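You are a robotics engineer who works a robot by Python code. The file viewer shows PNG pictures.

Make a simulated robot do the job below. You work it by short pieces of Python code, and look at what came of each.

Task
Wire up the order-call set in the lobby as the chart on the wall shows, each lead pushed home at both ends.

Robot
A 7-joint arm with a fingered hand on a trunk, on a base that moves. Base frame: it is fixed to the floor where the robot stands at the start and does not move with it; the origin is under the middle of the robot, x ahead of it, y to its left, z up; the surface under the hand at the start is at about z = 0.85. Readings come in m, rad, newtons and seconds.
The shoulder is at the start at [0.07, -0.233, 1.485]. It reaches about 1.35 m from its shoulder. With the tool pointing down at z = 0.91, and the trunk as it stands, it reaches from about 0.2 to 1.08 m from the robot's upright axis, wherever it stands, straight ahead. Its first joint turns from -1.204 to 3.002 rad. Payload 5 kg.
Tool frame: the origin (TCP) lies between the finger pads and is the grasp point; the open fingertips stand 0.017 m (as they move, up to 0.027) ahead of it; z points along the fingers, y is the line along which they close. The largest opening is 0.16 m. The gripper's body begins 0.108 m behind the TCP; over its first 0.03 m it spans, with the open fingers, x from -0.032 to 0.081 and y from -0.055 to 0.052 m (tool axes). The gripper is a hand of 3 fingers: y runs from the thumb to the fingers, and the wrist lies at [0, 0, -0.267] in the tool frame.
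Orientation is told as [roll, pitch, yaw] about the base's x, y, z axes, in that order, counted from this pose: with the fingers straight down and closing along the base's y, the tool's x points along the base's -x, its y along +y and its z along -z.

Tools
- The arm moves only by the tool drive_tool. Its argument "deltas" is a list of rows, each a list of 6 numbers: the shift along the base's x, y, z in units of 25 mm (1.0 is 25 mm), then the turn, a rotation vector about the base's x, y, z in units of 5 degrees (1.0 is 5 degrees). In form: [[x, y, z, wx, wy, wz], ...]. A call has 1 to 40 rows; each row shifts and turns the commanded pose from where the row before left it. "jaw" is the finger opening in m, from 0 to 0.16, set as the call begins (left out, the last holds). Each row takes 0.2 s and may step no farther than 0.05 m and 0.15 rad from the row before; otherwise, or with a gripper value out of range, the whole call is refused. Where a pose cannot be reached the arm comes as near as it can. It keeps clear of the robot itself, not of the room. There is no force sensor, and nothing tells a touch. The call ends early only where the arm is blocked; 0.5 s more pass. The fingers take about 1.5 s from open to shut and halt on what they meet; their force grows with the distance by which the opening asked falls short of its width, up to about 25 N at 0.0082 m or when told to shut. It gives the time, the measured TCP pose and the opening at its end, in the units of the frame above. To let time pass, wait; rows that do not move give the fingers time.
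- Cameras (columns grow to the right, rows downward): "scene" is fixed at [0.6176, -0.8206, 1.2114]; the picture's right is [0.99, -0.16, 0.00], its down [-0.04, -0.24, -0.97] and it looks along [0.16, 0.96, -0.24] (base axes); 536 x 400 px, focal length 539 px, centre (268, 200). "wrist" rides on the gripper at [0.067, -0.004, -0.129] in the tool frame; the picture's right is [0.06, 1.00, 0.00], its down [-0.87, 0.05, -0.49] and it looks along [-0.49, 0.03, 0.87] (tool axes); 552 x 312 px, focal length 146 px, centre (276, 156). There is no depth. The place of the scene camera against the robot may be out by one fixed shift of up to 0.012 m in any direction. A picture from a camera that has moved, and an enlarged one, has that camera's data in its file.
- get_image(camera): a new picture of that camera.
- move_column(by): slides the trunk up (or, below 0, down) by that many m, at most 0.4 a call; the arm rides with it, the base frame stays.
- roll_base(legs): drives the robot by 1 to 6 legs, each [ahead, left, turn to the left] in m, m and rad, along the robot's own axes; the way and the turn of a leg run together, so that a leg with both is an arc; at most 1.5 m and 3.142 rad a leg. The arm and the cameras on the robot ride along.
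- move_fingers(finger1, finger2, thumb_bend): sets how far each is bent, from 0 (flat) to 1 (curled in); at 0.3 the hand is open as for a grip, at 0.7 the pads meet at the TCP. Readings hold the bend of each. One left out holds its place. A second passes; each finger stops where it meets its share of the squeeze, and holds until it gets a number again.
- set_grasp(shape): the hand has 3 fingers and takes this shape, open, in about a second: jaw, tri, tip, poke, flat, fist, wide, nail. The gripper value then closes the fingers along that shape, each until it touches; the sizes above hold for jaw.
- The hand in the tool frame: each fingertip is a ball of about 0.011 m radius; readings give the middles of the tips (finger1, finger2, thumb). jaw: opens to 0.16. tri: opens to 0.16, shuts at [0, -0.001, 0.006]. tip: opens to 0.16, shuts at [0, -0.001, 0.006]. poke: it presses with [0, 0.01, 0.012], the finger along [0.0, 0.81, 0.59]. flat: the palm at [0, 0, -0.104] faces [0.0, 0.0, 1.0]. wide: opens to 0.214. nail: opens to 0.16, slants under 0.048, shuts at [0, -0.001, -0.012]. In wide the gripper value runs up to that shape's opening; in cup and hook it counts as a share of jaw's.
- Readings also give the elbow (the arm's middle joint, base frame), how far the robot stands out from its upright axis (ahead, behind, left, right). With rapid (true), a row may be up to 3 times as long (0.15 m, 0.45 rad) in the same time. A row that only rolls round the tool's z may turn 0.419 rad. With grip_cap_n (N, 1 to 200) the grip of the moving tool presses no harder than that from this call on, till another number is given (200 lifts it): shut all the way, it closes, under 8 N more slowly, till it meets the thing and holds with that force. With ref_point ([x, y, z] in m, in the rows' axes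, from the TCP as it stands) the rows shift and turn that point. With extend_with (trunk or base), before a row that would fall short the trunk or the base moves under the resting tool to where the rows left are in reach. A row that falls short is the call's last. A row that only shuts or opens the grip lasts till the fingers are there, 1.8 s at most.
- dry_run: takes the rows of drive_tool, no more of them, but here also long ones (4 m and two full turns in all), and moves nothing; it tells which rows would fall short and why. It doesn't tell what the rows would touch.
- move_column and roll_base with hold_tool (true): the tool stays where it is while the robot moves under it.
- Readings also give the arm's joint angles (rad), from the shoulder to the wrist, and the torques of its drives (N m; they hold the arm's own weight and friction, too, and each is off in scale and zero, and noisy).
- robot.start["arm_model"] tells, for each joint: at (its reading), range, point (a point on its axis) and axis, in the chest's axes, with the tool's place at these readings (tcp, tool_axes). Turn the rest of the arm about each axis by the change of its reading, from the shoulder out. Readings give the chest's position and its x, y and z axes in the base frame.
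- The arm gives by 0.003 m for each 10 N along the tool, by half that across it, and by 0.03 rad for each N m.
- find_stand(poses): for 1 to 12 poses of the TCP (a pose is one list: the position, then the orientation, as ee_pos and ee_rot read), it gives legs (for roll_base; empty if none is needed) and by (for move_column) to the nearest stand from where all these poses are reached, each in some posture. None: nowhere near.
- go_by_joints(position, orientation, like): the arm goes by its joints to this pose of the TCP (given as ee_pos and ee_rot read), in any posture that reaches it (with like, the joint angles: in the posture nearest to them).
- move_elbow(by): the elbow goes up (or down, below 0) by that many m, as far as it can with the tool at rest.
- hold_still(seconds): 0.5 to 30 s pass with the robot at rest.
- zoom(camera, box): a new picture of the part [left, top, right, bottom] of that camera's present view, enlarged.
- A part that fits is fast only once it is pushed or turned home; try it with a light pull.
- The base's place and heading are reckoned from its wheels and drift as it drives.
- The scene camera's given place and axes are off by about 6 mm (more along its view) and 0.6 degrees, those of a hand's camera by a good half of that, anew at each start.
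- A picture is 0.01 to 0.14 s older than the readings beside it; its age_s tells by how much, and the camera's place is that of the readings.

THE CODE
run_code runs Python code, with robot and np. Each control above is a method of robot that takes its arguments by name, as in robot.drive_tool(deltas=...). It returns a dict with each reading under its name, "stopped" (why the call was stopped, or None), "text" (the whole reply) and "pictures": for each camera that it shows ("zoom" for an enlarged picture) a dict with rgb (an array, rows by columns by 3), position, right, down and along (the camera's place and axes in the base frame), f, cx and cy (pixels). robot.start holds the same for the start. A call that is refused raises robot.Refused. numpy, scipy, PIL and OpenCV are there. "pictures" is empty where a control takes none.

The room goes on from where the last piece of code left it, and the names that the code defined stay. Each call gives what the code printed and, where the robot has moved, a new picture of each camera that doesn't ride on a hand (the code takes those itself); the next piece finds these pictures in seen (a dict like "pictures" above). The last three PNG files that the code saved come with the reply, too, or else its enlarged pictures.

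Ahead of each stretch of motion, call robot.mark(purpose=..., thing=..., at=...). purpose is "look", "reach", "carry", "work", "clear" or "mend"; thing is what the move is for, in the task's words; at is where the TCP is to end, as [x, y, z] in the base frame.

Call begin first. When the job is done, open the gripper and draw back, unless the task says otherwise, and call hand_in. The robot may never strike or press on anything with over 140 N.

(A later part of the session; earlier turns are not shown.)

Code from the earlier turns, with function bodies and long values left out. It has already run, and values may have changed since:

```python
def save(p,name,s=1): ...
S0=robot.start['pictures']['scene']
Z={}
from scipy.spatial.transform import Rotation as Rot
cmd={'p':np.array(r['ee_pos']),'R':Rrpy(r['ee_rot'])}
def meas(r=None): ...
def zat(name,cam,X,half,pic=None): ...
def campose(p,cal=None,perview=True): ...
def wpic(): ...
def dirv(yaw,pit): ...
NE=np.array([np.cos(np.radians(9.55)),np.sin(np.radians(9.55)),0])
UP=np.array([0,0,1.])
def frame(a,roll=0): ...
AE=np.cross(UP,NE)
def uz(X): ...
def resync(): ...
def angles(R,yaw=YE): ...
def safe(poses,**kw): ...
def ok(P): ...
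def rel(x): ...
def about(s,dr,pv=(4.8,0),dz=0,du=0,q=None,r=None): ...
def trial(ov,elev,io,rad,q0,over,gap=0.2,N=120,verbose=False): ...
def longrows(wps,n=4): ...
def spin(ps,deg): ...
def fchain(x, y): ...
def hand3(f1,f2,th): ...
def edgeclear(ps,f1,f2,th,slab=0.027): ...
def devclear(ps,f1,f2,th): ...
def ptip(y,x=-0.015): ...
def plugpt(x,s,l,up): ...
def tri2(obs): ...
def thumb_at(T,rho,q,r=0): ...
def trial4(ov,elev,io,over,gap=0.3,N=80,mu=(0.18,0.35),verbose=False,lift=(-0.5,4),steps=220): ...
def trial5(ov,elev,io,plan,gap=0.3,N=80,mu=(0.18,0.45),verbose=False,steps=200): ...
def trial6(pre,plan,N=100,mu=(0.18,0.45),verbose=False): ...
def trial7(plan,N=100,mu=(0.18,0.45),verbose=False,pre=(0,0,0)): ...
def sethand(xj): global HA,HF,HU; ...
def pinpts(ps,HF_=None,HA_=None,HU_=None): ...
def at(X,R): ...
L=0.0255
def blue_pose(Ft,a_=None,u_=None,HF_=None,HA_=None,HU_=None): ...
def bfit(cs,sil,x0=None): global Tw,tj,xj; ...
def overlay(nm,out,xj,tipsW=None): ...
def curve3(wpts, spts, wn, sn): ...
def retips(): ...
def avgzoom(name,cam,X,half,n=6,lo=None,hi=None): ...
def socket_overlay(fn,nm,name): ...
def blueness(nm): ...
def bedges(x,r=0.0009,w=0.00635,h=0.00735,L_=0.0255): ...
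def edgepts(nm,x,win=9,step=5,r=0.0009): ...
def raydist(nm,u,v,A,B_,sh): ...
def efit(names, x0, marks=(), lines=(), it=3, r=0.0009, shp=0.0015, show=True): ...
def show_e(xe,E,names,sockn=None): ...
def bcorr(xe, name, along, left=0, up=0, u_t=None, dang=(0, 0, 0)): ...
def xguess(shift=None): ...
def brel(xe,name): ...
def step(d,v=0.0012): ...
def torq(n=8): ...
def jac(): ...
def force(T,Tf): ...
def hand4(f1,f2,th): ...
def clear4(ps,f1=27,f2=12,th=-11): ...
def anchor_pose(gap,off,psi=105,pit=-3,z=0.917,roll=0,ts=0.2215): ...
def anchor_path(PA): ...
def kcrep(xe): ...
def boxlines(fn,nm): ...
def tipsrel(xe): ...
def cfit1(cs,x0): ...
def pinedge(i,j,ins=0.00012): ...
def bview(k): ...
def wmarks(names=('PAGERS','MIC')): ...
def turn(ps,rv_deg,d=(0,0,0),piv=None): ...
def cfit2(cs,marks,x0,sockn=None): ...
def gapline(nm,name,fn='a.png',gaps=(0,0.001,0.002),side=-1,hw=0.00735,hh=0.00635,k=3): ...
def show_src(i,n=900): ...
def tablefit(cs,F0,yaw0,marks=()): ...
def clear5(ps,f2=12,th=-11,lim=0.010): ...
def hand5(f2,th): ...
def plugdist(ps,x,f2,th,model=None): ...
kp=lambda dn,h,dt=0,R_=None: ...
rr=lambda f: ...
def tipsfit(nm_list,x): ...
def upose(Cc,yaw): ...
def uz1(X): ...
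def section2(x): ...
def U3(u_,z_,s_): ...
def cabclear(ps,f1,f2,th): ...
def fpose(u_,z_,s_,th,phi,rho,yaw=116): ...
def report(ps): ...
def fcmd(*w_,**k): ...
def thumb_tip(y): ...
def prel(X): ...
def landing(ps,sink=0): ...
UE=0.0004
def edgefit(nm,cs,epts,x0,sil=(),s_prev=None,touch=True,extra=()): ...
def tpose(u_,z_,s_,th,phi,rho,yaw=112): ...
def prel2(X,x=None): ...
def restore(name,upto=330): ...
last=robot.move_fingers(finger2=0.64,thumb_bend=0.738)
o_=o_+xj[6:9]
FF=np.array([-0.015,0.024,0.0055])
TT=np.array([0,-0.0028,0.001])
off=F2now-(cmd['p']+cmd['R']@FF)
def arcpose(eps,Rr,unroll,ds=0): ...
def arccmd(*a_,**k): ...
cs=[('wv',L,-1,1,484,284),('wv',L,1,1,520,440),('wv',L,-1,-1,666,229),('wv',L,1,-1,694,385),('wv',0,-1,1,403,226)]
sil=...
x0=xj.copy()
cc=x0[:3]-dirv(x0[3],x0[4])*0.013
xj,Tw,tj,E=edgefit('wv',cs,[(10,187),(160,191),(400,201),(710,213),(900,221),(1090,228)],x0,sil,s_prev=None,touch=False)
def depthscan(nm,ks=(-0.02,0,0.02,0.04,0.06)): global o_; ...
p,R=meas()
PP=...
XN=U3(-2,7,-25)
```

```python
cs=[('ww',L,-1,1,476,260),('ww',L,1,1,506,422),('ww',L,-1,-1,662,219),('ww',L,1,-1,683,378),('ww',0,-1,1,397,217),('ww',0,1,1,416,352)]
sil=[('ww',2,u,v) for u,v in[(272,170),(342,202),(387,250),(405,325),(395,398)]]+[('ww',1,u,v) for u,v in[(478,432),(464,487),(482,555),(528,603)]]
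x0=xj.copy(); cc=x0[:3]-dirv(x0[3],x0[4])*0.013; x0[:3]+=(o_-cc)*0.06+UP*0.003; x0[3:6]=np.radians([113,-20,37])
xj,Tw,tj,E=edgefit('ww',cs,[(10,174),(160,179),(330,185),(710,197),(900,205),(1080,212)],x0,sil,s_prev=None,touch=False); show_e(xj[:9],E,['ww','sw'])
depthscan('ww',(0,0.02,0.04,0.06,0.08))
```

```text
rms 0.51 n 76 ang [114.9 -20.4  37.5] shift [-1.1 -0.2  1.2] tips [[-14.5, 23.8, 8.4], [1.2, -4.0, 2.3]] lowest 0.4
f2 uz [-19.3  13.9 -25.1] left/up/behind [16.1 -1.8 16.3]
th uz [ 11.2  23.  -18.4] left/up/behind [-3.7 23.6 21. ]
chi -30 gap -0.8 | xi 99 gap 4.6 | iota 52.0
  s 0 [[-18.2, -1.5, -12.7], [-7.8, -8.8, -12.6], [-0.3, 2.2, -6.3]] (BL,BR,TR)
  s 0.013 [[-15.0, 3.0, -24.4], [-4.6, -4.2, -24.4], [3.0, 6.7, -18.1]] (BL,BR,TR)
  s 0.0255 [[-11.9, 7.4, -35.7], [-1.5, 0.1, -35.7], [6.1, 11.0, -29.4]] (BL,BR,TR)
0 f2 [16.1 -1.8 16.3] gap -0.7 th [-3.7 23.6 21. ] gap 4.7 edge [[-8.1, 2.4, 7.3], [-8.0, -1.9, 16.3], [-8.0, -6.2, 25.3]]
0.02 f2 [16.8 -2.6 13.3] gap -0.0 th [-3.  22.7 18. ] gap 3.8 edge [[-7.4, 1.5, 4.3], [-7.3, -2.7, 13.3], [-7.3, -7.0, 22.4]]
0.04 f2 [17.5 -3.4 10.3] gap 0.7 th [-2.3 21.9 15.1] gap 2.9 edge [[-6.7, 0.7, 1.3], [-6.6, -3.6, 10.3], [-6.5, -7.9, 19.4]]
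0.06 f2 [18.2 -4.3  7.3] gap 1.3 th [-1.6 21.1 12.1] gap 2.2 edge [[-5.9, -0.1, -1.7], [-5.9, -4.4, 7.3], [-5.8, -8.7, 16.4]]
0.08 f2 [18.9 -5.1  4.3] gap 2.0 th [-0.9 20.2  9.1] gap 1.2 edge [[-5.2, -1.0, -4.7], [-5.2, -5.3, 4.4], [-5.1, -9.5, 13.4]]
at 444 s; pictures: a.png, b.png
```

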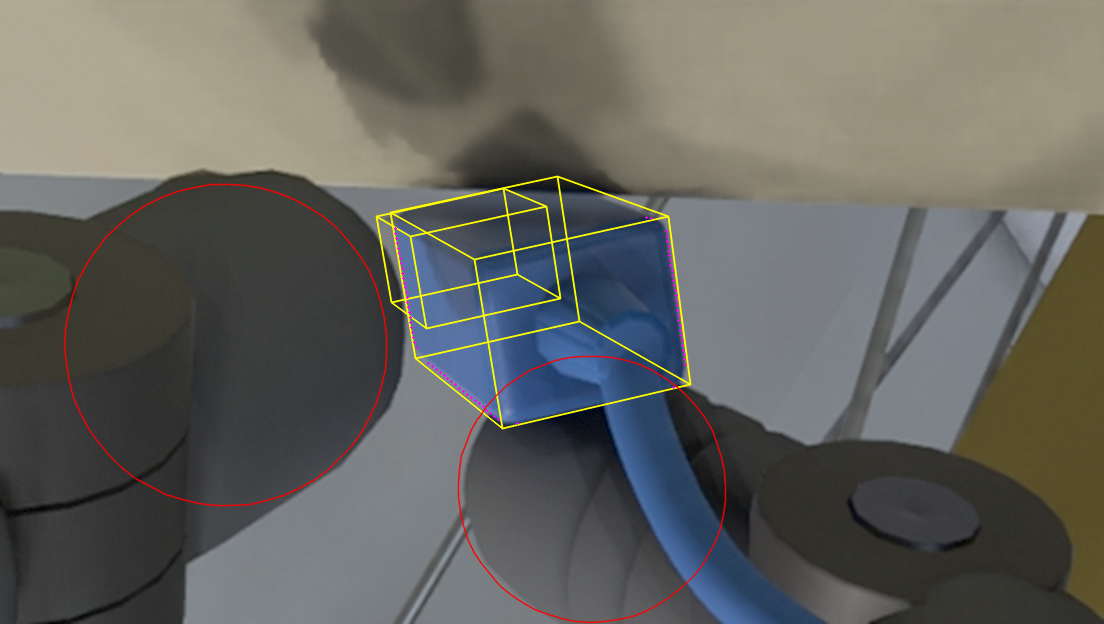

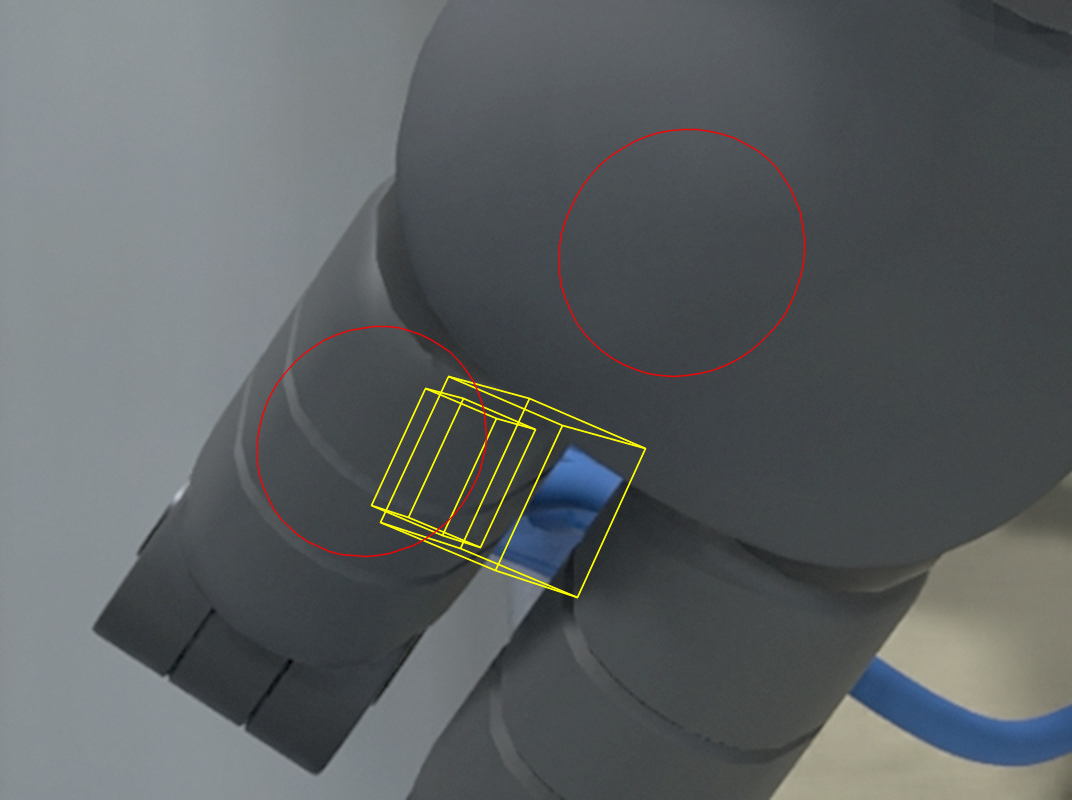

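```python
print(angles(cmd['R'],112).round(1))
dev=Tw[0]-arcpose(40,21.7,23.5)[0]-arcpose(40,21.7,23.5)[1]@FF; print('finger off its aim',np.round([dev@NE*1000,dev[2]*1000,dev@AE*1000],1))
def arcpose2(eps,Rr,unroll,lift=0):
    q=arcpose(eps,Rr,unroll); F2=q[0]+q[1]@FF; R=Rot.from_rotvec(NE*np.radians(-lift)).as_matrix()@q[1]; return (F2-R@FF,R)
for eps,un,lf in [(50,33,0),(60,42,0),(60,45,0),(72,48,0),(72,52,0),(85,52,0),(85,56,0),(85,56,8),(90,60,8)]:
    ps=arcpose2(eps,23,un,lf); print(eps,un,angles(ps[1],112).round(0),uz(ps[0]+ps[1]@FF),uz(ps[0]+ps[1]@TT),{k:float(v) for k,v in edgeclear((ps[0]-NE*UE,ps[1]),91,24,-4).items() if v<12},ok(longrows([(ps[0]-off,ps[1])]))[:20])
```

```text
[49.  42.   0.4]
finger off its aim [-3.1 -0.1  2. ]
50 33 [51. 42. 10.] [-14.4  17.6 -27.1] [ 15.6  20.6 -19.6] {'th1': 6.9, 'thN': 8.0, 'f1b': 9.5, 'f1c': 9.5} OK
60 42 [53. 43. 19.] [-11.1  19.9 -27.1] [ 19.   18.1 -19.6] {'th1': 4.6, 'thN': 5.0, 'f1b': 9.4, 'f1c': 9.4} OK
60 45 [53. 43. 23.] [-11.1  19.9 -27.1] [ 18.8  16.6 -19.6] {'th1': 3.0, 'thN': 3.3, 'f1b': 9.7, 'f1c': 9.7, 'cam': 10.9} OK
72 48 [54. 44. 26.] [ -6.7  21.9 -27.1] [ 23.   16.9 -19.6] {'th1': 3.5, 'thN': 3.6, 'f1b': 8.7, 'f1c': 8.7, 'cam': 7.4} OK
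72 52 [55. 45. 30.] [ -6.7  21.9 -27.1] [ 22.6  14.9 -19.6] {'th1': 1.5, 'thN': 1.4, 'f1b': 9.2, 'f1c': 9.2, 'cam': 0.3} OK
85 52 [55. 45. 30.] [ -1.6  22.9 -27.1] [ 27.7  15.9 -19.6] {'th1': 2.5, 'thN': 2.5, 'f1b': 6.8, 'f1c': 7.7, 'f2N': 11.9, 'cam': 1.4} OK
85 56 [56. 45. 35.] [ -1.6  22.9 -27.1] [ 27.1  13.9 -19.6] {'th1': 0.5, 'th2': 9.8, 'thN': 0.4, 'f1b': 7.6, 'f1c': 8.2, 'cam': 0.0} OK
85 56 [49. 38. 31.] [ -1.6  22.9 -27.1] [ 27.1  12.9 -20.9] {'th1': -0.9, 'th2': 9.6, 'thN': -0.6, 'f2N': 11.8, 'cam': 10.7} OK
90 60 [50. 38. 35.] [  0.4  23.  -27.1] [ 28.4  11.1 -21.2] {'th1': -2.7, 'th2': 6.3, 'thN': -0.6, 'f2N': 11.6, 'cam': 2.4} OK
at 444 s; pictures: scene
```

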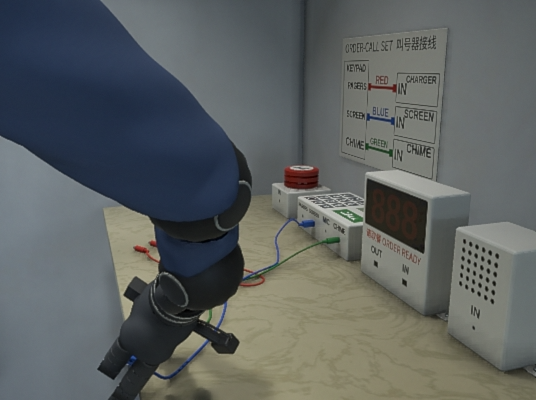

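```python
def arccmd2(*a_):
    q=arcpose2(*a_); return (q[0]-off,q[1])
PP=[arccmd2(40+24*f,21.7-0.5*f,23.5+19.5*f,3*f) for f in (0.06,0.18,0.33,0.5,0.67,0.82,0.94,1.0)]
robot.mark(purpose='mend',thing='blue lead, second plug: roll it back over the edge onto its flat side',at=[float(v) for v in PP[-1][0]])
r=safe(PP); print(last['joint torques'])
XN=U3(1,8,-25)
avgzoom('wx','wrist',XN,40,n=2); zat('sx','scene',XN+UP*0.006,50,S0)
```

```text
err mm [-2.8 -0.6  0.5] deg [ 0.16  0.39 -0.12]
[48.32, 7.42, 14.39, -2.25, 2.75, -1.15, 0.09]
at 446 s; pictures: scene, wx.png, sx.png
```

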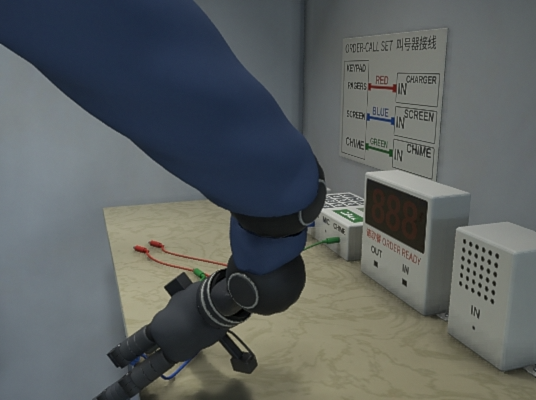

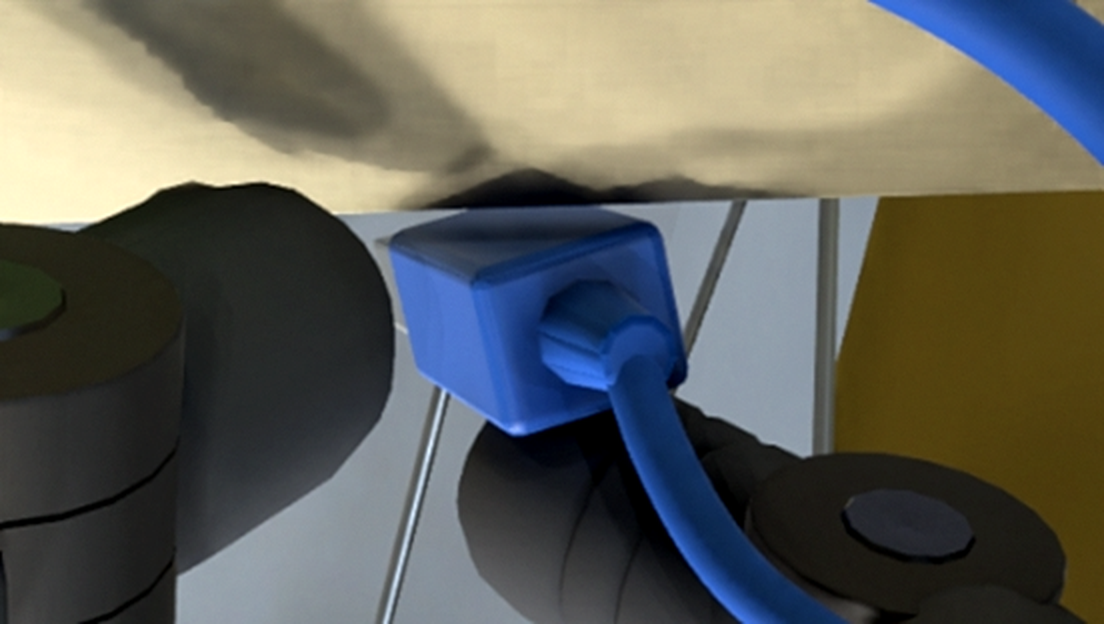

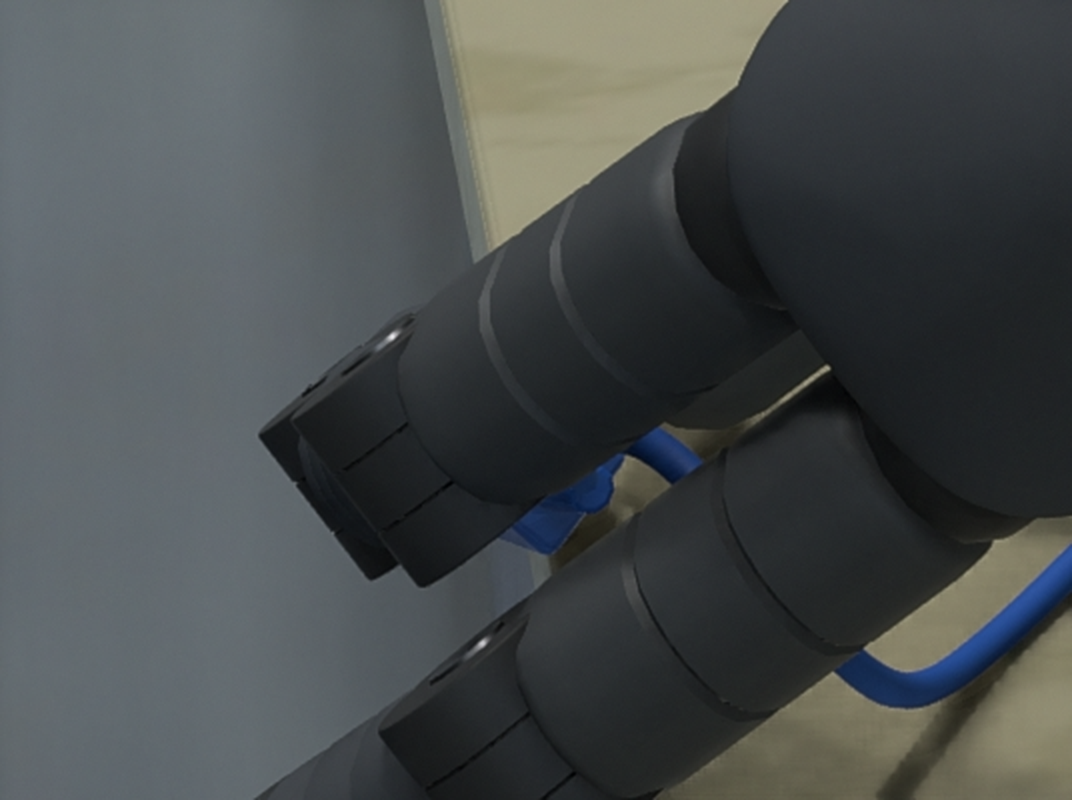

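```python
cs=[('wx',L,-1,1,476,281),('wx',L,1,1,514,436),('wx',L,-1,-1,654,222),('wx',L,1,-1,688,376),('wx',0,-1,1,390,241),('wx',0,1,1,416,368),('sx',L,-1,-1,548,554)]
sil=[('wx',2,u,v) for u,v in[(262,183),(332,215),(376,262),(394,338),(384,410)]]+[('wx',1,u,v) for u,v in[(484,427),(457,500),(475,568),(520,615)]]
x0=xj.copy(); x0[:3]+=(NE*6+UP*4)/1000; x0[3:6]=np.radians([120,-13,57])
xj,Tw,tj,E=edgefit('wx',cs,[(10,223),(80,221),(345,214),(740,200),(900,196),(1090,190)],x0,sil,s_prev=None,touch=False); show_e(xj[:9],E,['wx','sx'])
depthscan('wx',(-0.02,0,0.02,0.04,0.06))
p,R=meas(); print({k:float(v) for k,v in edgeclear((p+xj[6:9]-NE*UE,R),91,24,-4).items() if v<25})
```

```text
rms 0.28 n 75 ang [120.2 -15.9  54. ] shift [0.4 0.1 0.4] tips [[-15.0, 23.8, 5.5], [-0.4, -4.2, 0.3]] lowest 3.1
f2 uz [ -9.5  20.5 -26.9] left/up/behind [14.4  1.  21.2]
th uz [ 21.6  18.6 -19.2] left/up/behind [-6.6 25.1 24.3]
chi -46 gap -2.5 | xi 89 gap 6.1 | iota 48.9
  s 0 [[-17.5, 3.7, -11.5], [-9.6, -6.2, -11.5], [0.7, 2.2, -5.1]] (BL,BR,TR)
  s 0.013 [[-13.1, 7.3, -23.2], [-5.1, -2.6, -23.2], [5.1, 5.7, -16.8]] (BL,BR,TR)
  s 0.0255 [[-8.9, 10.7, -34.4], [-0.9, 0.8, -34.4], [9.4, 9.2, -28.0]] (BL,BR,TR)
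-0.02 f2 [13.6  1.9 24.2] gap -3.2 th [-7.4 26.  27.3] gap 7.2 edge [[-8.6, 2.4, 11.2], [-8.6, -1.9, 20.2], [-8.6, -6.3, 29.2]]
0 f2 [14.4  1.  21.2] gap -2.4 th [-6.6 25.1 24.3] gap 6.2 edge [[-7.8, 1.6, 8.2], [-7.8, -2.8, 17.2], [-7.8, -7.2, 26.2]]
0.02 f2 [15.1  0.1 18.2] gap -1.8 th [-5.9 24.2 21.3] gap 5.3 edge [[-7.1, 0.7, 5.2], [-7.1, -3.7, 14.2], [-7.1, -8.0, 23.2]]
0.04 f2 [15.9 -0.7 15.2] gap -0.9 th [-5.1 23.3 18.3] gap 4.4 edge [[-6.3, -0.2, 2.2], [-6.3, -4.5, 11.2], [-6.3, -8.9, 20.2]]
0.06 f2 [16.6 -1.6 12.2] gap -0.2 th [-4.3 22.5 15.3] gap 3.6 edge [[-5.5, -1.0, -0.7], [-5.5, -5.4, 8.3], [-5.5, -9.8, 17.3]]
{'th1': 3.9, 'th2': 18.2, 'thN': 3.6, 'f1a': 21.9, 'f1b': 11.9, 'f1c': 12.5, 'f2a': 12.1, 'f2b': 19.7, 'f2N': 14.2, 'cam': 20.0}
at 446 s; pictures: a.png, b.png
```

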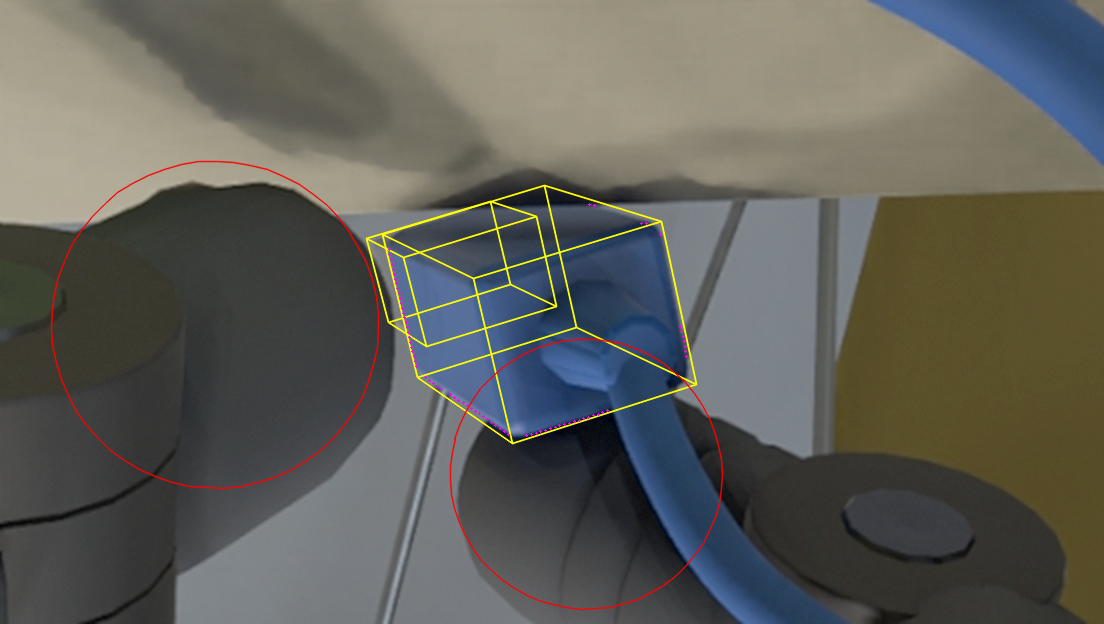

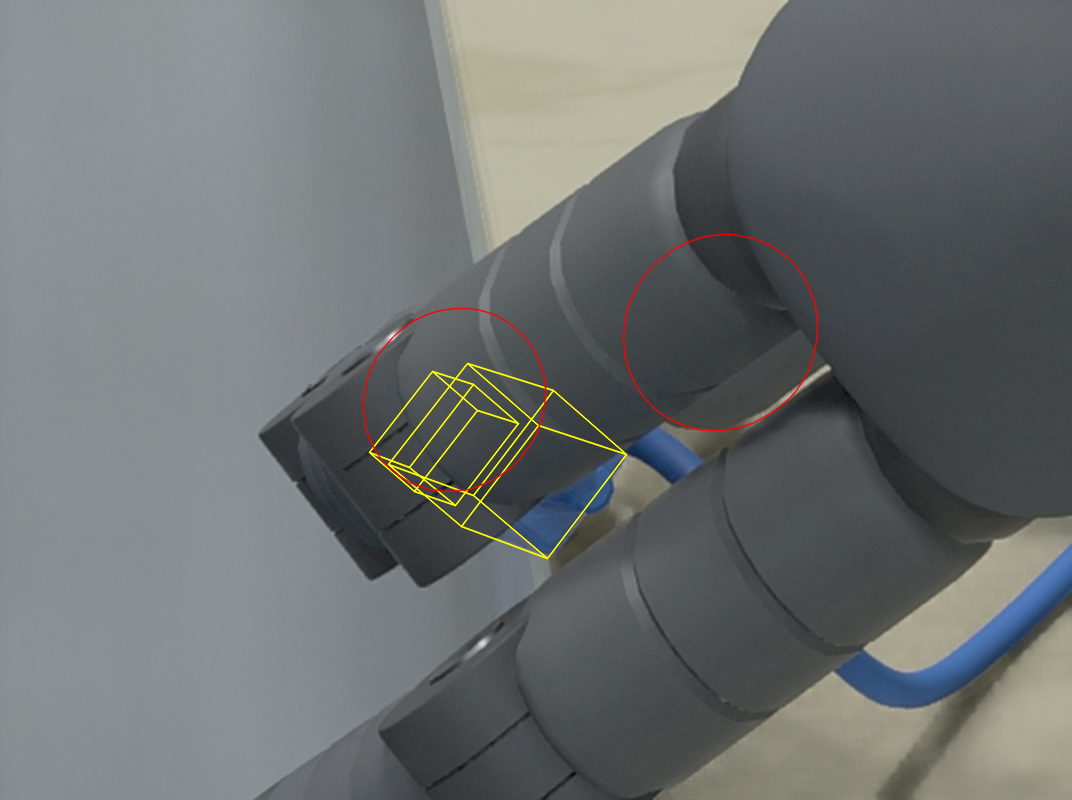

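```python
xn=xj[:9].copy(); cc=xn[:3]-dirv(xn[3],xn[4])*0.013; xn[:3]+=(o_-cc)*0.04
p,R=meas(); FF=np.array([-0.015,0.0238,0.006]); TT=np.array([0,-0.0042,0.001])
print(plugdist((p+xj[6:9],R),xn,23.8,-4.2,lambda f2,th:hand3(91,f2,th)))
nm_,P_,rad_=hand3(91,23.8,-4.2)
for k_,q,r_ in zip(nm_,P_,rad_):
    if k_ in('f2a','f2N'): v=prel2(p+xj[6:9]+R@q,xn); print(k_,v,'gap %.1f'%(np.linalg.norm(np.maximum(np.abs(v-[0,0,12.75])-[6.35,7.35,12.75],0))-r_*1000))
def hmove(du,dz,ds=0,roll=0,lift=0,yaw=0,base=None):
    p0,R0_=base or (cmd['p'],cmd['R']); F=p0+R0_@FF
    R1=Rot.from_rotvec(UP*np.radians(yaw)).as_matrix()@Rot.from_rotvec(NE*np.radians(-lift)).as_matrix()@Rot.from_rotvec(AE*np.radians(roll)).as_matrix()@R0_
    return (F+(NE*du+UP*dz+AE*ds)/1000-R1@FF,R1)
dv=p+xj[6:9]-cmd['p']
for w_ in [(6,0,0,0,0,0),(12,0,0,0,0,0),(12,0,0,0,0,-8),(12,0,0,0,8,0),(12,0,0,0,8,-8),(24,0,0,0,15,-15)]:
    ps=hmove(*w_); q=(ps[0]+dv,ps[1]); print(w_,angles(ps[1],112).round(0),uz(q[0]+q[1]@FF),uz(q[0]+q[1]@TT),{k:float(v) for k,v in edgeclear((q[0]-NE*UE,q[1]),91,24,-4).items() if v<20})
```

```text
{'body:th1': 2.9, 'body:f2a': -1.1, 'body:f2N': 0.2, 'pin:f2N': 4.1, 'boot:f2a': 5.1}
f2a [15.7 -0.8 14.8] gap -1.2
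f2a [17.8 -3.2 19.3] gap 0.5
f2a [19.9 -5.5 23.8] gap 2.0
f2a [21.9 -7.8 28.4] gap 3.8
f2a [ 24.  -10.2  32.9] gap 6.8
f2a [ 26.  -12.5  37.4] gap 10.5
f2N [18.3 -4.2 -0.3] gap 11.4
f2N [ 7.2 -7.1  3.3] gap 0.3
(6, 0, 0, 0, 0, 0) [50. 42. 20.] [ -3.7  20.  -26.6] [ 27.5  17.9 -18.9] {'th1': 3.9, 'th2': 18.3, 'thN': 3.6, 'f1a': 15.7, 'f1b': 7.5, 'f1c': 9.6, 'f2a': 9.9, 'f2b': 16.9, 'f2N': 9.1}
(12, 0, 0, 0, 0, 0) [50. 42. 20.] [  2.3  20.  -26.6] [ 33.5  17.9 -18.9] {'th1': 3.9, 'th2': 18.3, 'thN': 3.6, 'f1a': 9.7, 'f1b': 3.0, 'f1c': 7.8, 'f2a': 9.5, 'f2b': 15.2, 'f2N': 6.1}
(12, 0, 0, 0, 0, -8) [52. 29. 10.] [  2.3  20.  -26.6] [ 34.2  17.9 -23.3] {'th1': 3.9, 'th2': 18.3, 'thN': 3.6, 'f1a': 19.2, 'f1b': 12.1, 'f1c': 13.1, 'f2a': 9.5, 'f2b': 16.0, 'f2N': 6.0}
(12, 0, 0, 0, 8, 0) [43. 38. 19.] [  2.3  20.  -26.6] [ 33.5  16.8 -19.2] {'th1': 2.5, 'th2': 18.0, 'thN': 0.6, 'f1a': 11.2, 'f1b': 10.1, 'f2a': 9.5, 'f2b': 18.6, 'f2N': 5.2}
(12, 0, 0, 0, 8, -8) [45. 27. 11.] [  2.3  20.  -26.6] [ 34.2  16.8 -23.6] {'th1': 2.5, 'th2': 18.0, 'thN': 0.6, 'f1b': 18.7, 'f2a': 9.5, 'f2b': 19.3, 'f2N': 5.1}
(24, 0, 0, 0, 15, -15) [40. 16.  7.] [ 14.3  20.  -26.6] [ 46.2  16.  -28. ] {'th1': 1.3, 'th2': 17.5, 'thN': -0.6, 'f2a': 9.5, 'f2N': 4.6}
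at 446 s; pictures: none, as the robot has not moved
```

```python
a=dirv(xn[3],xn[4]); n,u=frame(a,xn[5])
def twist(deg,du=0,dz=0,roll=0,base=None):
    p0,R0_=base or (cmd['p'],cmd['R']); F=p0+R0_@FF; R1=Rot.from_rotvec(AE*np.radians(roll)).as_matrix()@Rot.from_rotvec(n*np.radians(deg)).as_matrix()@R0_
    return (F+(NE*du+UP*dz)/1000-R1@FF,R1)
iN=[i for i,k in enumerate(nm_) if k=='f2N']
for w_ in [(8,),(14,),(14,4,1.5,3),(14,8,2.3,5),(14,11,2.3,5),(-14,)]:
    ps=twist(*w_); q=(ps[0]+dv,ps[1]); print(w_,angles(ps[1],122).round(0),uz(q[0]+q[1]@FF),uz(q[0]+q[1]@TT),[prel2(q[0]+q[1]@P_[i],xn).tolist() for i in iN],{k:float(v) for k,v in edgeclear((q[0]-NE*UE,q[1]),91,24,-4).items() if v<20},ok(longrows([ps]))[:10])
```

```text
(8,) [47. 34. 16.] [ -9.7  20.  -26.6] [ 20.4  17.1 -15.7] [[18.1, -6.5, 0.4], [7.0, -8.7, 4.3]] {'th1': 2.8, 'th2': 17.9, 'thN': 1.5, 'f1a': 14.2, 'f1b': 10.1, 'f1c': 16.2, 'f2a': 12.0, 'f2N': 14.4} OK
(14,) [42. 39. 20.] [ -9.7  20.  -26.6] [ 19.5  16.3 -13.5] [[18.1, -7.9, 1.0], [7.0, -9.8, 5.2]] {'th1': 1.9, 'th2': 17.3, 'thN': -0.1, 'f1a': 9.9, 'f1b': 8.8, 'f2a': 12.0, 'f2N': 14.7} OK
(14, 4, 1.5, 3) [43. 39. 23.] [ -5.7  21.5 -26.6] [ 23.2  16.3 -13.5] [[17.3, -4.2, 2.8], [6.3, -6.5, 6.8]] {'th1': 2.0, 'th2': 16.3, 'thN': -0.0, 'f1a': 7.9, 'f1b': 7.7, 'f2a': 11.9, 'f2N': 12.6} OK
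(14, 8, 2.3, 5) [44. 40. 26.] [ -1.7  22.3 -26.6] [ 27.   16.1 -13.5] [[15.9, -0.8, 4.5], [4.8, -3.5, 8.3]] {'th1': 1.9, 'th2': 15.4, 'thN': -0.2, 'f1a': 5.8, 'f1b': 5.8, 'f2a': 11.9, 'f2N': 10.6} OK
(14, 11, 2.3, 5) [44. 40. 26.] [  1.3  22.3 -26.6] [ 30.   16.1 -13.5] [[14.0, 1.3, 5.5], [2.9, -1.4, 9.3]] {'th1': 1.9, 'th2': 15.4, 'thN': -0.2, 'f1a': 3.8, 'f1b': 3.8, 'f2a': 11.8, 'f2N': 8.9} OK
(-14,) [ 60.   5. -13.] [ -9.7  20.  -26.6] [ 22.4  18.7 -24.6] [[18.1, -0.7, -0.7], [7.0, -4.3, 2.2]] {'th1': 5.1, 'th2': 17.7, 'thN': 6.6, 'f1b': 19.5, 'f1c': 10.5, 'f2a': 12.0, 'f2b': 19.4, 'f2N': 13.3, 'cam': 1.6} OK
at 446 s; pictures: scene
```

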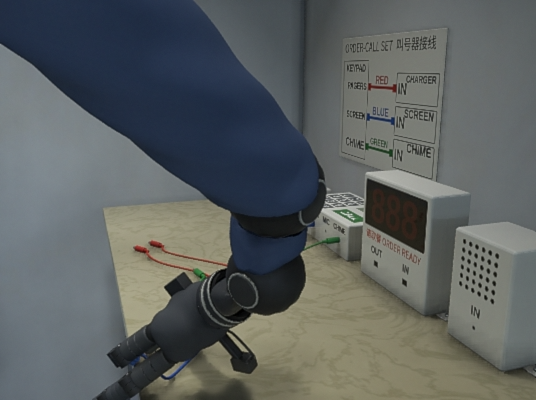

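```python
base=(cmd['p'].copy(),cmd['R'].copy())
PP=[hmove(du,dz,0,0,0,yw,base=base) for du,dz,yw in [(0.8,0,-0.3),(2.5,0.2,-1.3),(5,0.5,-3),(7.5,0.7,-4.7),(10,0.8,-6.4),(11.5,0.8,-7.5),(12,0.8,-8)]]
robot.mark(purpose='mend',thing='blue lead, second plug: slide it back onto the counter',at=[float(v) for v in PP[-1][0]])
r=safe(PP); print(last['joint torques'])
XN=U3(11,8,-25)
avgzoom('wy','wrist',XN,40,n=2); zat('sy','scene',XN+UP*0.006,50,S0)
```

```text
err mm [-6.8  0.6  4.3] deg [0.34 1.39 0.15]
[49.07, 9.93, 17.12, -9.46, 4.27, -5.36, -0.3]
at 448 s; pictures: scene, wy.png, sy.png
```

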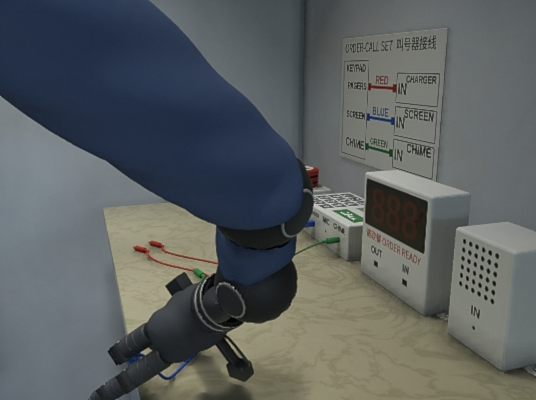

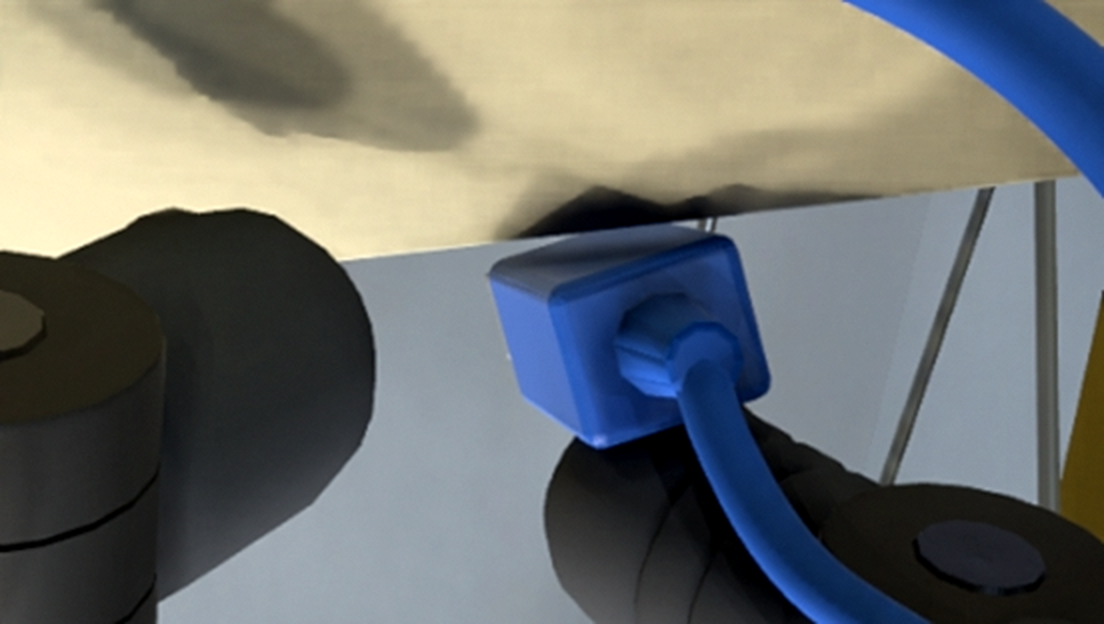

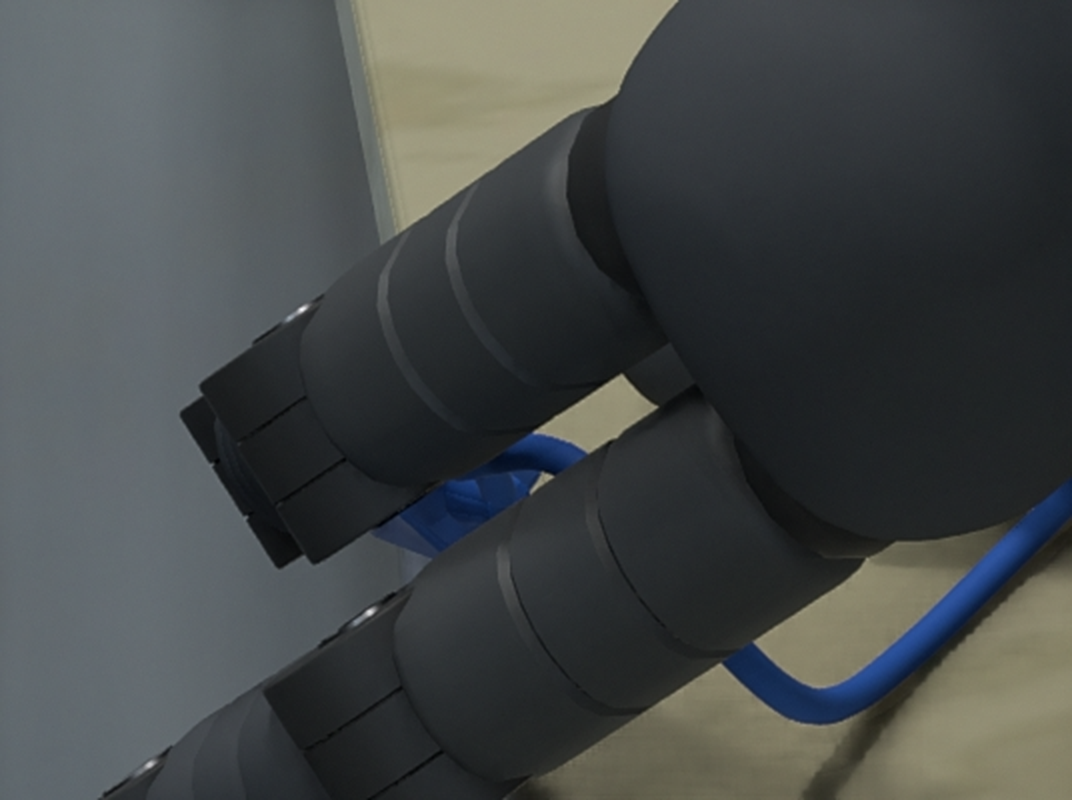

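```python
retips()
FF=np.array([-0.015,0.030,0.007])
cs=[('wy',L,-1,1,551,298),('wy',L,1,1,596,447),('wy',L,-1,-1,727,236),('wy',L,1,-1,770,388),('wy',0,-1,1,489,272),('wy',0,1,1,522,394),('sy',L,-1,-1,435,557),('sy',L,-1,1,540,478)]
sil=[('wy',2,u,v) for u,v in[(244,209),(313,240),(358,288),(375,363),(365,437)]]+[('wy',1,u,v) for u,v in[(575,440),(544,512),(562,580),(605,622)]]
x0=xj.copy()
xj,Tw,tj,E=edgefit('wy',cs,[(345,260),(490,241),(720,217),(900,197),(1075,177)],x0,sil,s_prev=None,touch=False); show_e(xj[:9],E,['wy','sy'])
depthscan('wy',(-0.02,0,0.02,0.04,0.06))
```

```text
tips [[15.2, 91.3, 6.3], [-15.0, 32.4, 9.9], [-0.1, -4.5, 1.9]]
rms 0.96 n 43 ang [120.7 -15.1  55.7] shift [-1.2 -0.3  1.8] tips [[-14.4, 31.3, 12.6], [1.8, -5.7, 2.7]] lowest 3.8
f2 uz [-10.9  20.8 -23.8] left/up/behind [15.2  1.  19.5]
th uz [ 30.5  21.8 -20.2] left/up/behind [-9.  32.8 30.9]
chi -43 gap -1.6 | xi 84 gap 14.0 | iota 52.7
  s 0 [[-18.3, 4.1, -9.9], [-10.7, -6.0, -9.9], [-0.1, 2.0, -3.5]] (BL,BR,TR)
  s 0.013 [[-13.8, 7.5, -21.6], [-6.1, -2.6, -21.6], [4.4, 5.4, -15.2]] (BL,BR,TR)
  s 0.0255 [[-9.5, 10.8, -32.9], [-1.8, 0.6, -32.9], [8.8, 8.6, -26.5]] (BL,BR,TR)
-0.02 f2 [14.6  1.7 22.7] gap -2.2 th [-9.6 33.6 34.1] gap 16.2 edge [[-8.8, 2.3, 13.2], [-8.8, -2.0, 22.2], [-8.8, -6.3, 31.2]]
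0 f2 [15.2  1.  19.5] gap -1.7 th [-9.  32.8 30.9] gap 14.6 edge [[-8.2, 1.6, 10.0], [-8.2, -2.7, 19.0], [-8.2, -7.1, 28.0]]
0.02 f2 [15.8  0.3 16.2] gap -1.0 th [-8.4 32.1 27.7] gap 13.3 edge [[-7.6, 0.9, 6.8], [-7.6, -3.4, 15.8], [-7.6, -7.8, 24.8]]
0.04 f2 [16.4 -0.4 13. ] gap -0.5 th [-7.8 31.4 24.4] gap 12.5 edge [[-7.0, 0.2, 3.6], [-7.0, -4.1, 12.6], [-7.0, -8.5, 21.6]]
0.06 f2 [17.  -1.1  9.8] gap 0.2 th [-7.2 30.7 21.2] gap 11.8 edge [[-6.4, -0.5, 0.3], [-6.4, -4.8, 9.4], [-6.4, -9.2, 18.4]]
at 448 s; pictures: scene, a.png, b.png
```

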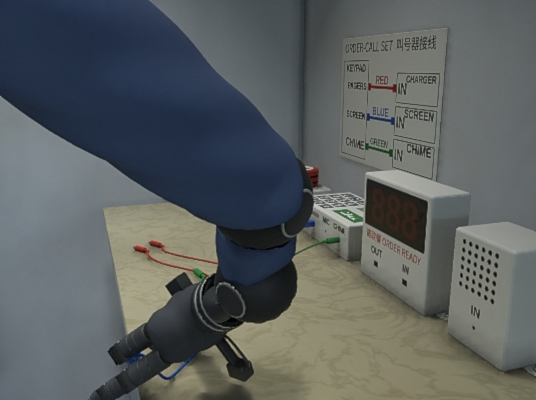

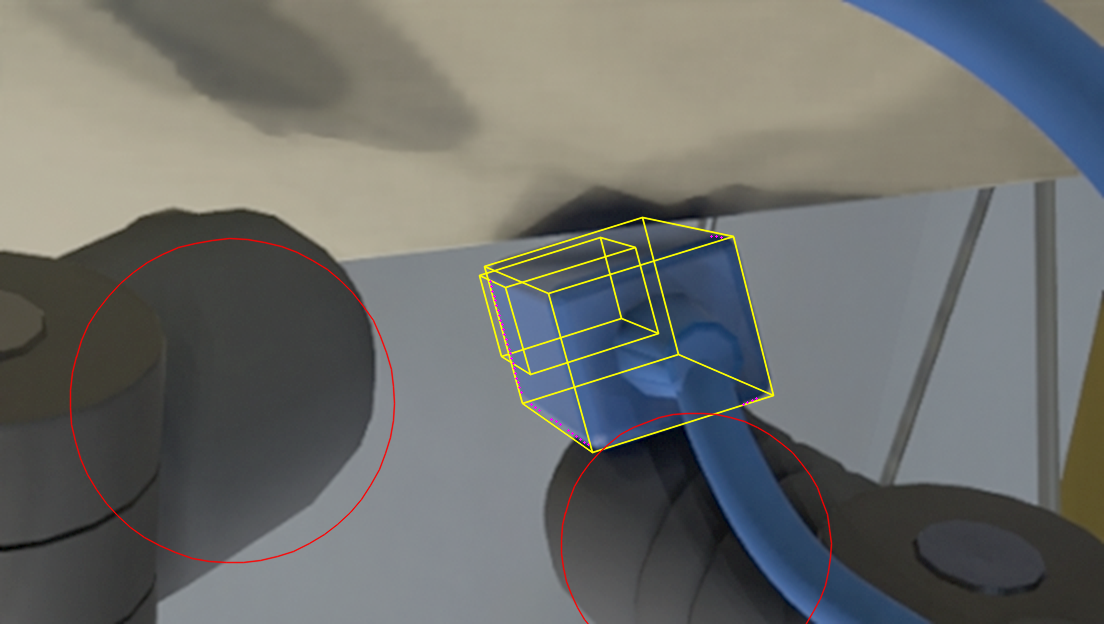

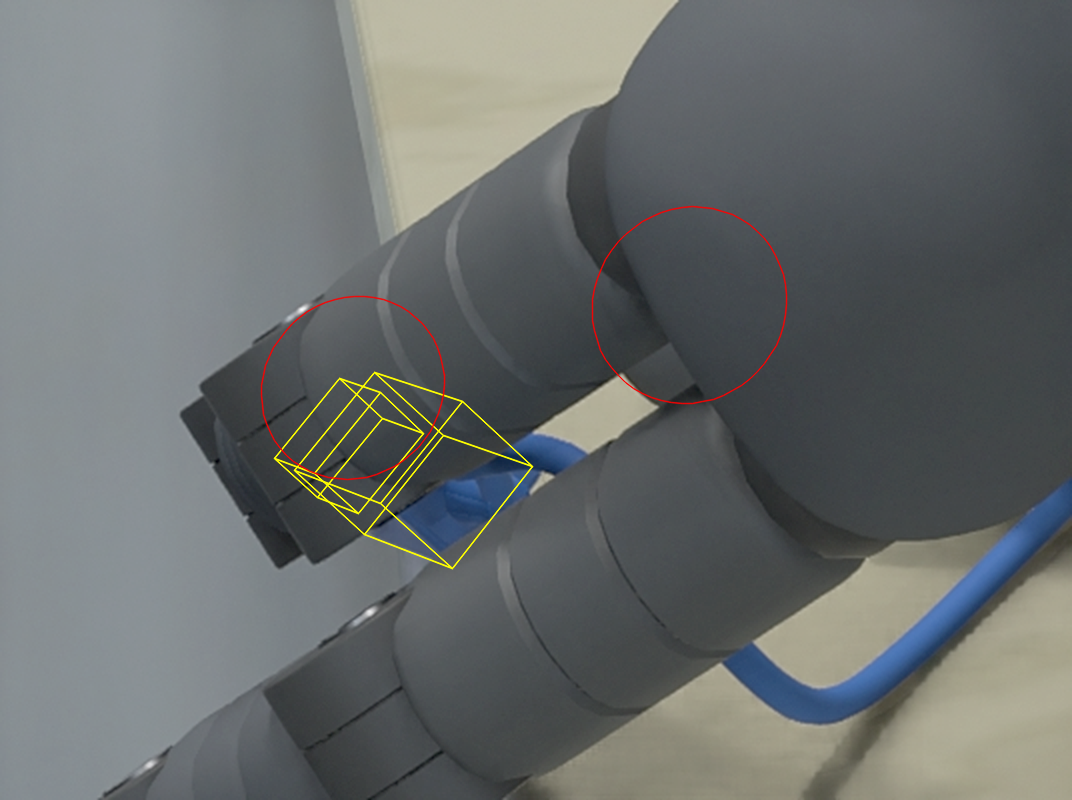

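```python
FF=np.array([-0.015,0.0238,0.006])
PP=[hmove(du,dz,0,0,0,yw,base=base) for du,dz,yw in [(11,0.9,-8),(9,1.1,-8),(7.2,1.5,-8),(6.3,2.0,-8),(6.3,2.5,-8),(6.8,2.9,-8),(7.5,3.2,-8)]]
robot.mark(purpose='mend',thing='blue lead, second plug: slide it back onto the counter',at=[float(v) for v in PP[-1][0]])
r=safe(PP); print(last['joint torques']); retips()
XN=U3(6,8,-25)
avgzoom('wz','wrist',XN,40,n=2); zat('sz','scene',XN+UP*0.006,50,S0)
```

```text
err mm [ 1.8 -0.8  1. ] deg [0.24 0.08 0.04]
[42.03, 6.5, 15.51, 3.36, 1.17, 0.92, 0.23]
tips [[15.1, 91.4, 6.4], [-15.0, 16.5, 6.0], [-0.2, -4.5, 1.9]]
at 450 s; pictures: scene, wz.png, sz.png
```

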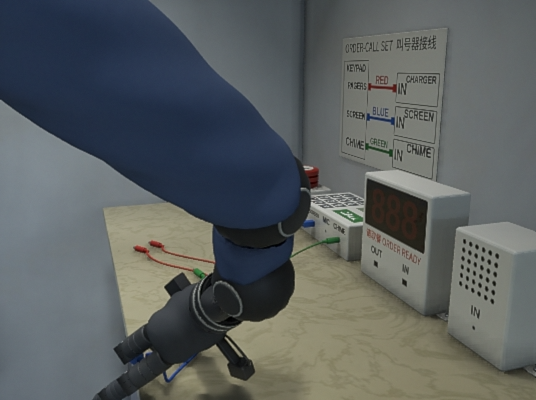

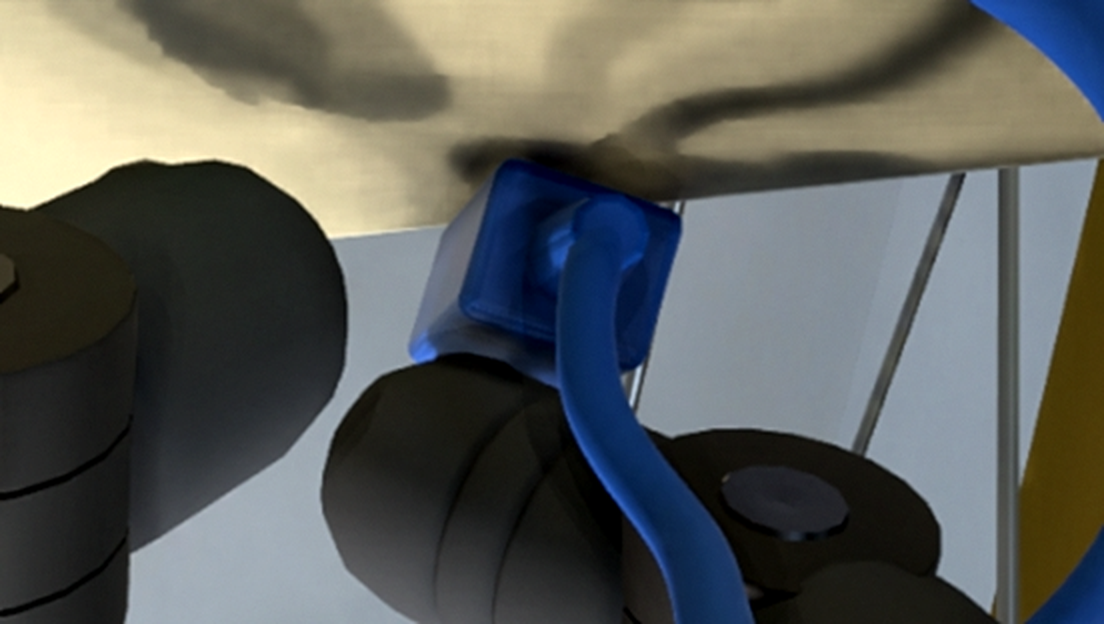

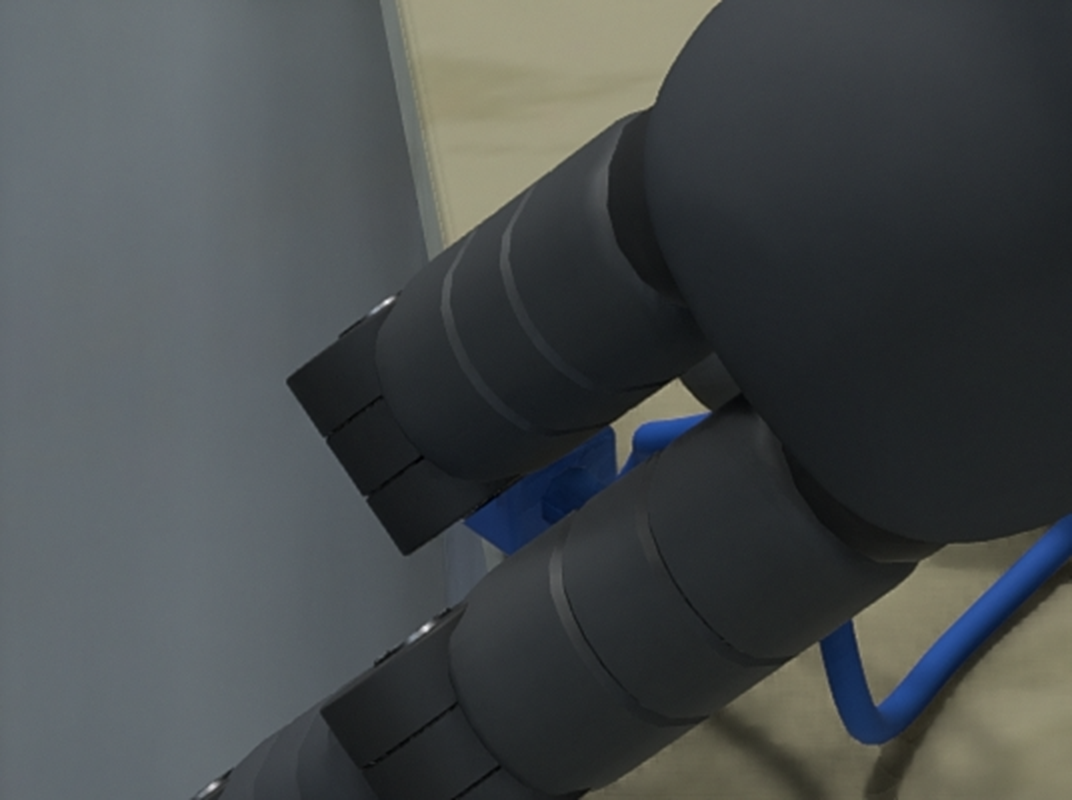

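```python
FF=np.array([-0.015,0.0155,0.006])
cs=[('wz',L,-1,1,507,159),('wz',L,1,1,462,308),('wz',L,-1,-1,682,214),('wz',L,1,-1,637,366),('wz',0,1,1,412,353),('wz',0,-1,1,447,225),('sz',L,1,1,611,427),('sz',L,-1,-1,510,553),('sz',0,-1,-1,465,521)]
sil=[('wz',2,u,v) for u,v in[(215,160),(285,192),(330,240),(348,315),(337,390)]]+[('wz',1,u,v) for u,v in[(420,363),(375,380),(338,425),(321,490),(340,565),(385,610)]]
x0=xj.copy(); x0[:3]+=(NE*5+UP*2)/1000; x0[3:6]=np.radians([125,0,90])
xj,Tw,tj,E=edgefit('wz',cs,[(335,239),(440,226),(690,200),(900,178),(1095,159)],x0,sil,s_prev=None,touch=False); show_e(xj[:9],E,['wz','sz'])
depthscan('wz',(-0.02,0,0.02,0.04,0.06))
```

```text
rms 1.13 n 80 ang [126.1  -1.4  90.5] shift [-1.  0.  2.] tips [[-14.5, 17.7, 7.1], [1.4, -3.3, 2.2]] lowest 2.0
f2 uz [  6.1  25.8 -23.8] left/up/behind [18.8  2.8 18.4]
th uz [ 32.4  21.2 -24.1] left/up/behind [14.1 26.3 30.3]
chi -39 gap 1.9 | xi 137 gap 7.3 | iota 78.8
  s 0 [[-11.2, 13.0, -12.2], [-11.2, 0.3, -12.5], [2.0, 0.1, -6.0]] (BL,BR,TR)
  s 0.013 [[-5.4, 13.3, -23.8], [-5.3, 0.6, -24.2], [7.8, 0.5, -17.6]] (BL,BR,TR)
  s 0.0255 [[0.2, 13.6, -35.0], [0.2, 0.9, -35.3], [13.4, 0.8, -28.8]] (BL,BR,TR)
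-0.02 f2 [19.5  3.3 21.6] gap 2.7 th [14.8 26.8 33.5] gap 11.1 edge [[-6.0, 2.4, 10.6], [-6.3, -2.1, 19.5], [-6.5, -6.5, 28.4]]
0 f2 [18.8  2.8 18.4] gap 2.0 th [14.1 26.3 30.3] gap 9.4 edge [[-6.7, 1.9, 7.4], [-7.0, -2.6, 16.3], [-7.2, -7.1, 25.2]]
0.02 f2 [18.1  2.3 15.2] gap 1.3 th [13.4 25.7 27.1] gap 8.1 edge [[-7.4, 1.4, 4.2], [-7.7, -3.1, 13.1], [-8.0, -7.6, 22.0]]
0.04 f2 [17.3  1.8 12. ] gap 0.5 th [12.7 25.2 23.9] gap 7.3 edge [[-8.2, 0.8, 1.0], [-8.4, -3.6, 9.9], [-8.7, -8.1, 18.8]]
0.06 f2 [16.6  1.3  8.8] gap -0.2 th [12.  24.7 20.7] gap 6.6 edge [[-8.9, 0.3, -2.2], [-9.1, -4.1, 6.7], [-9.4, -8.6, 15.6]]
at 450 s; pictures: a.png, b.png
```

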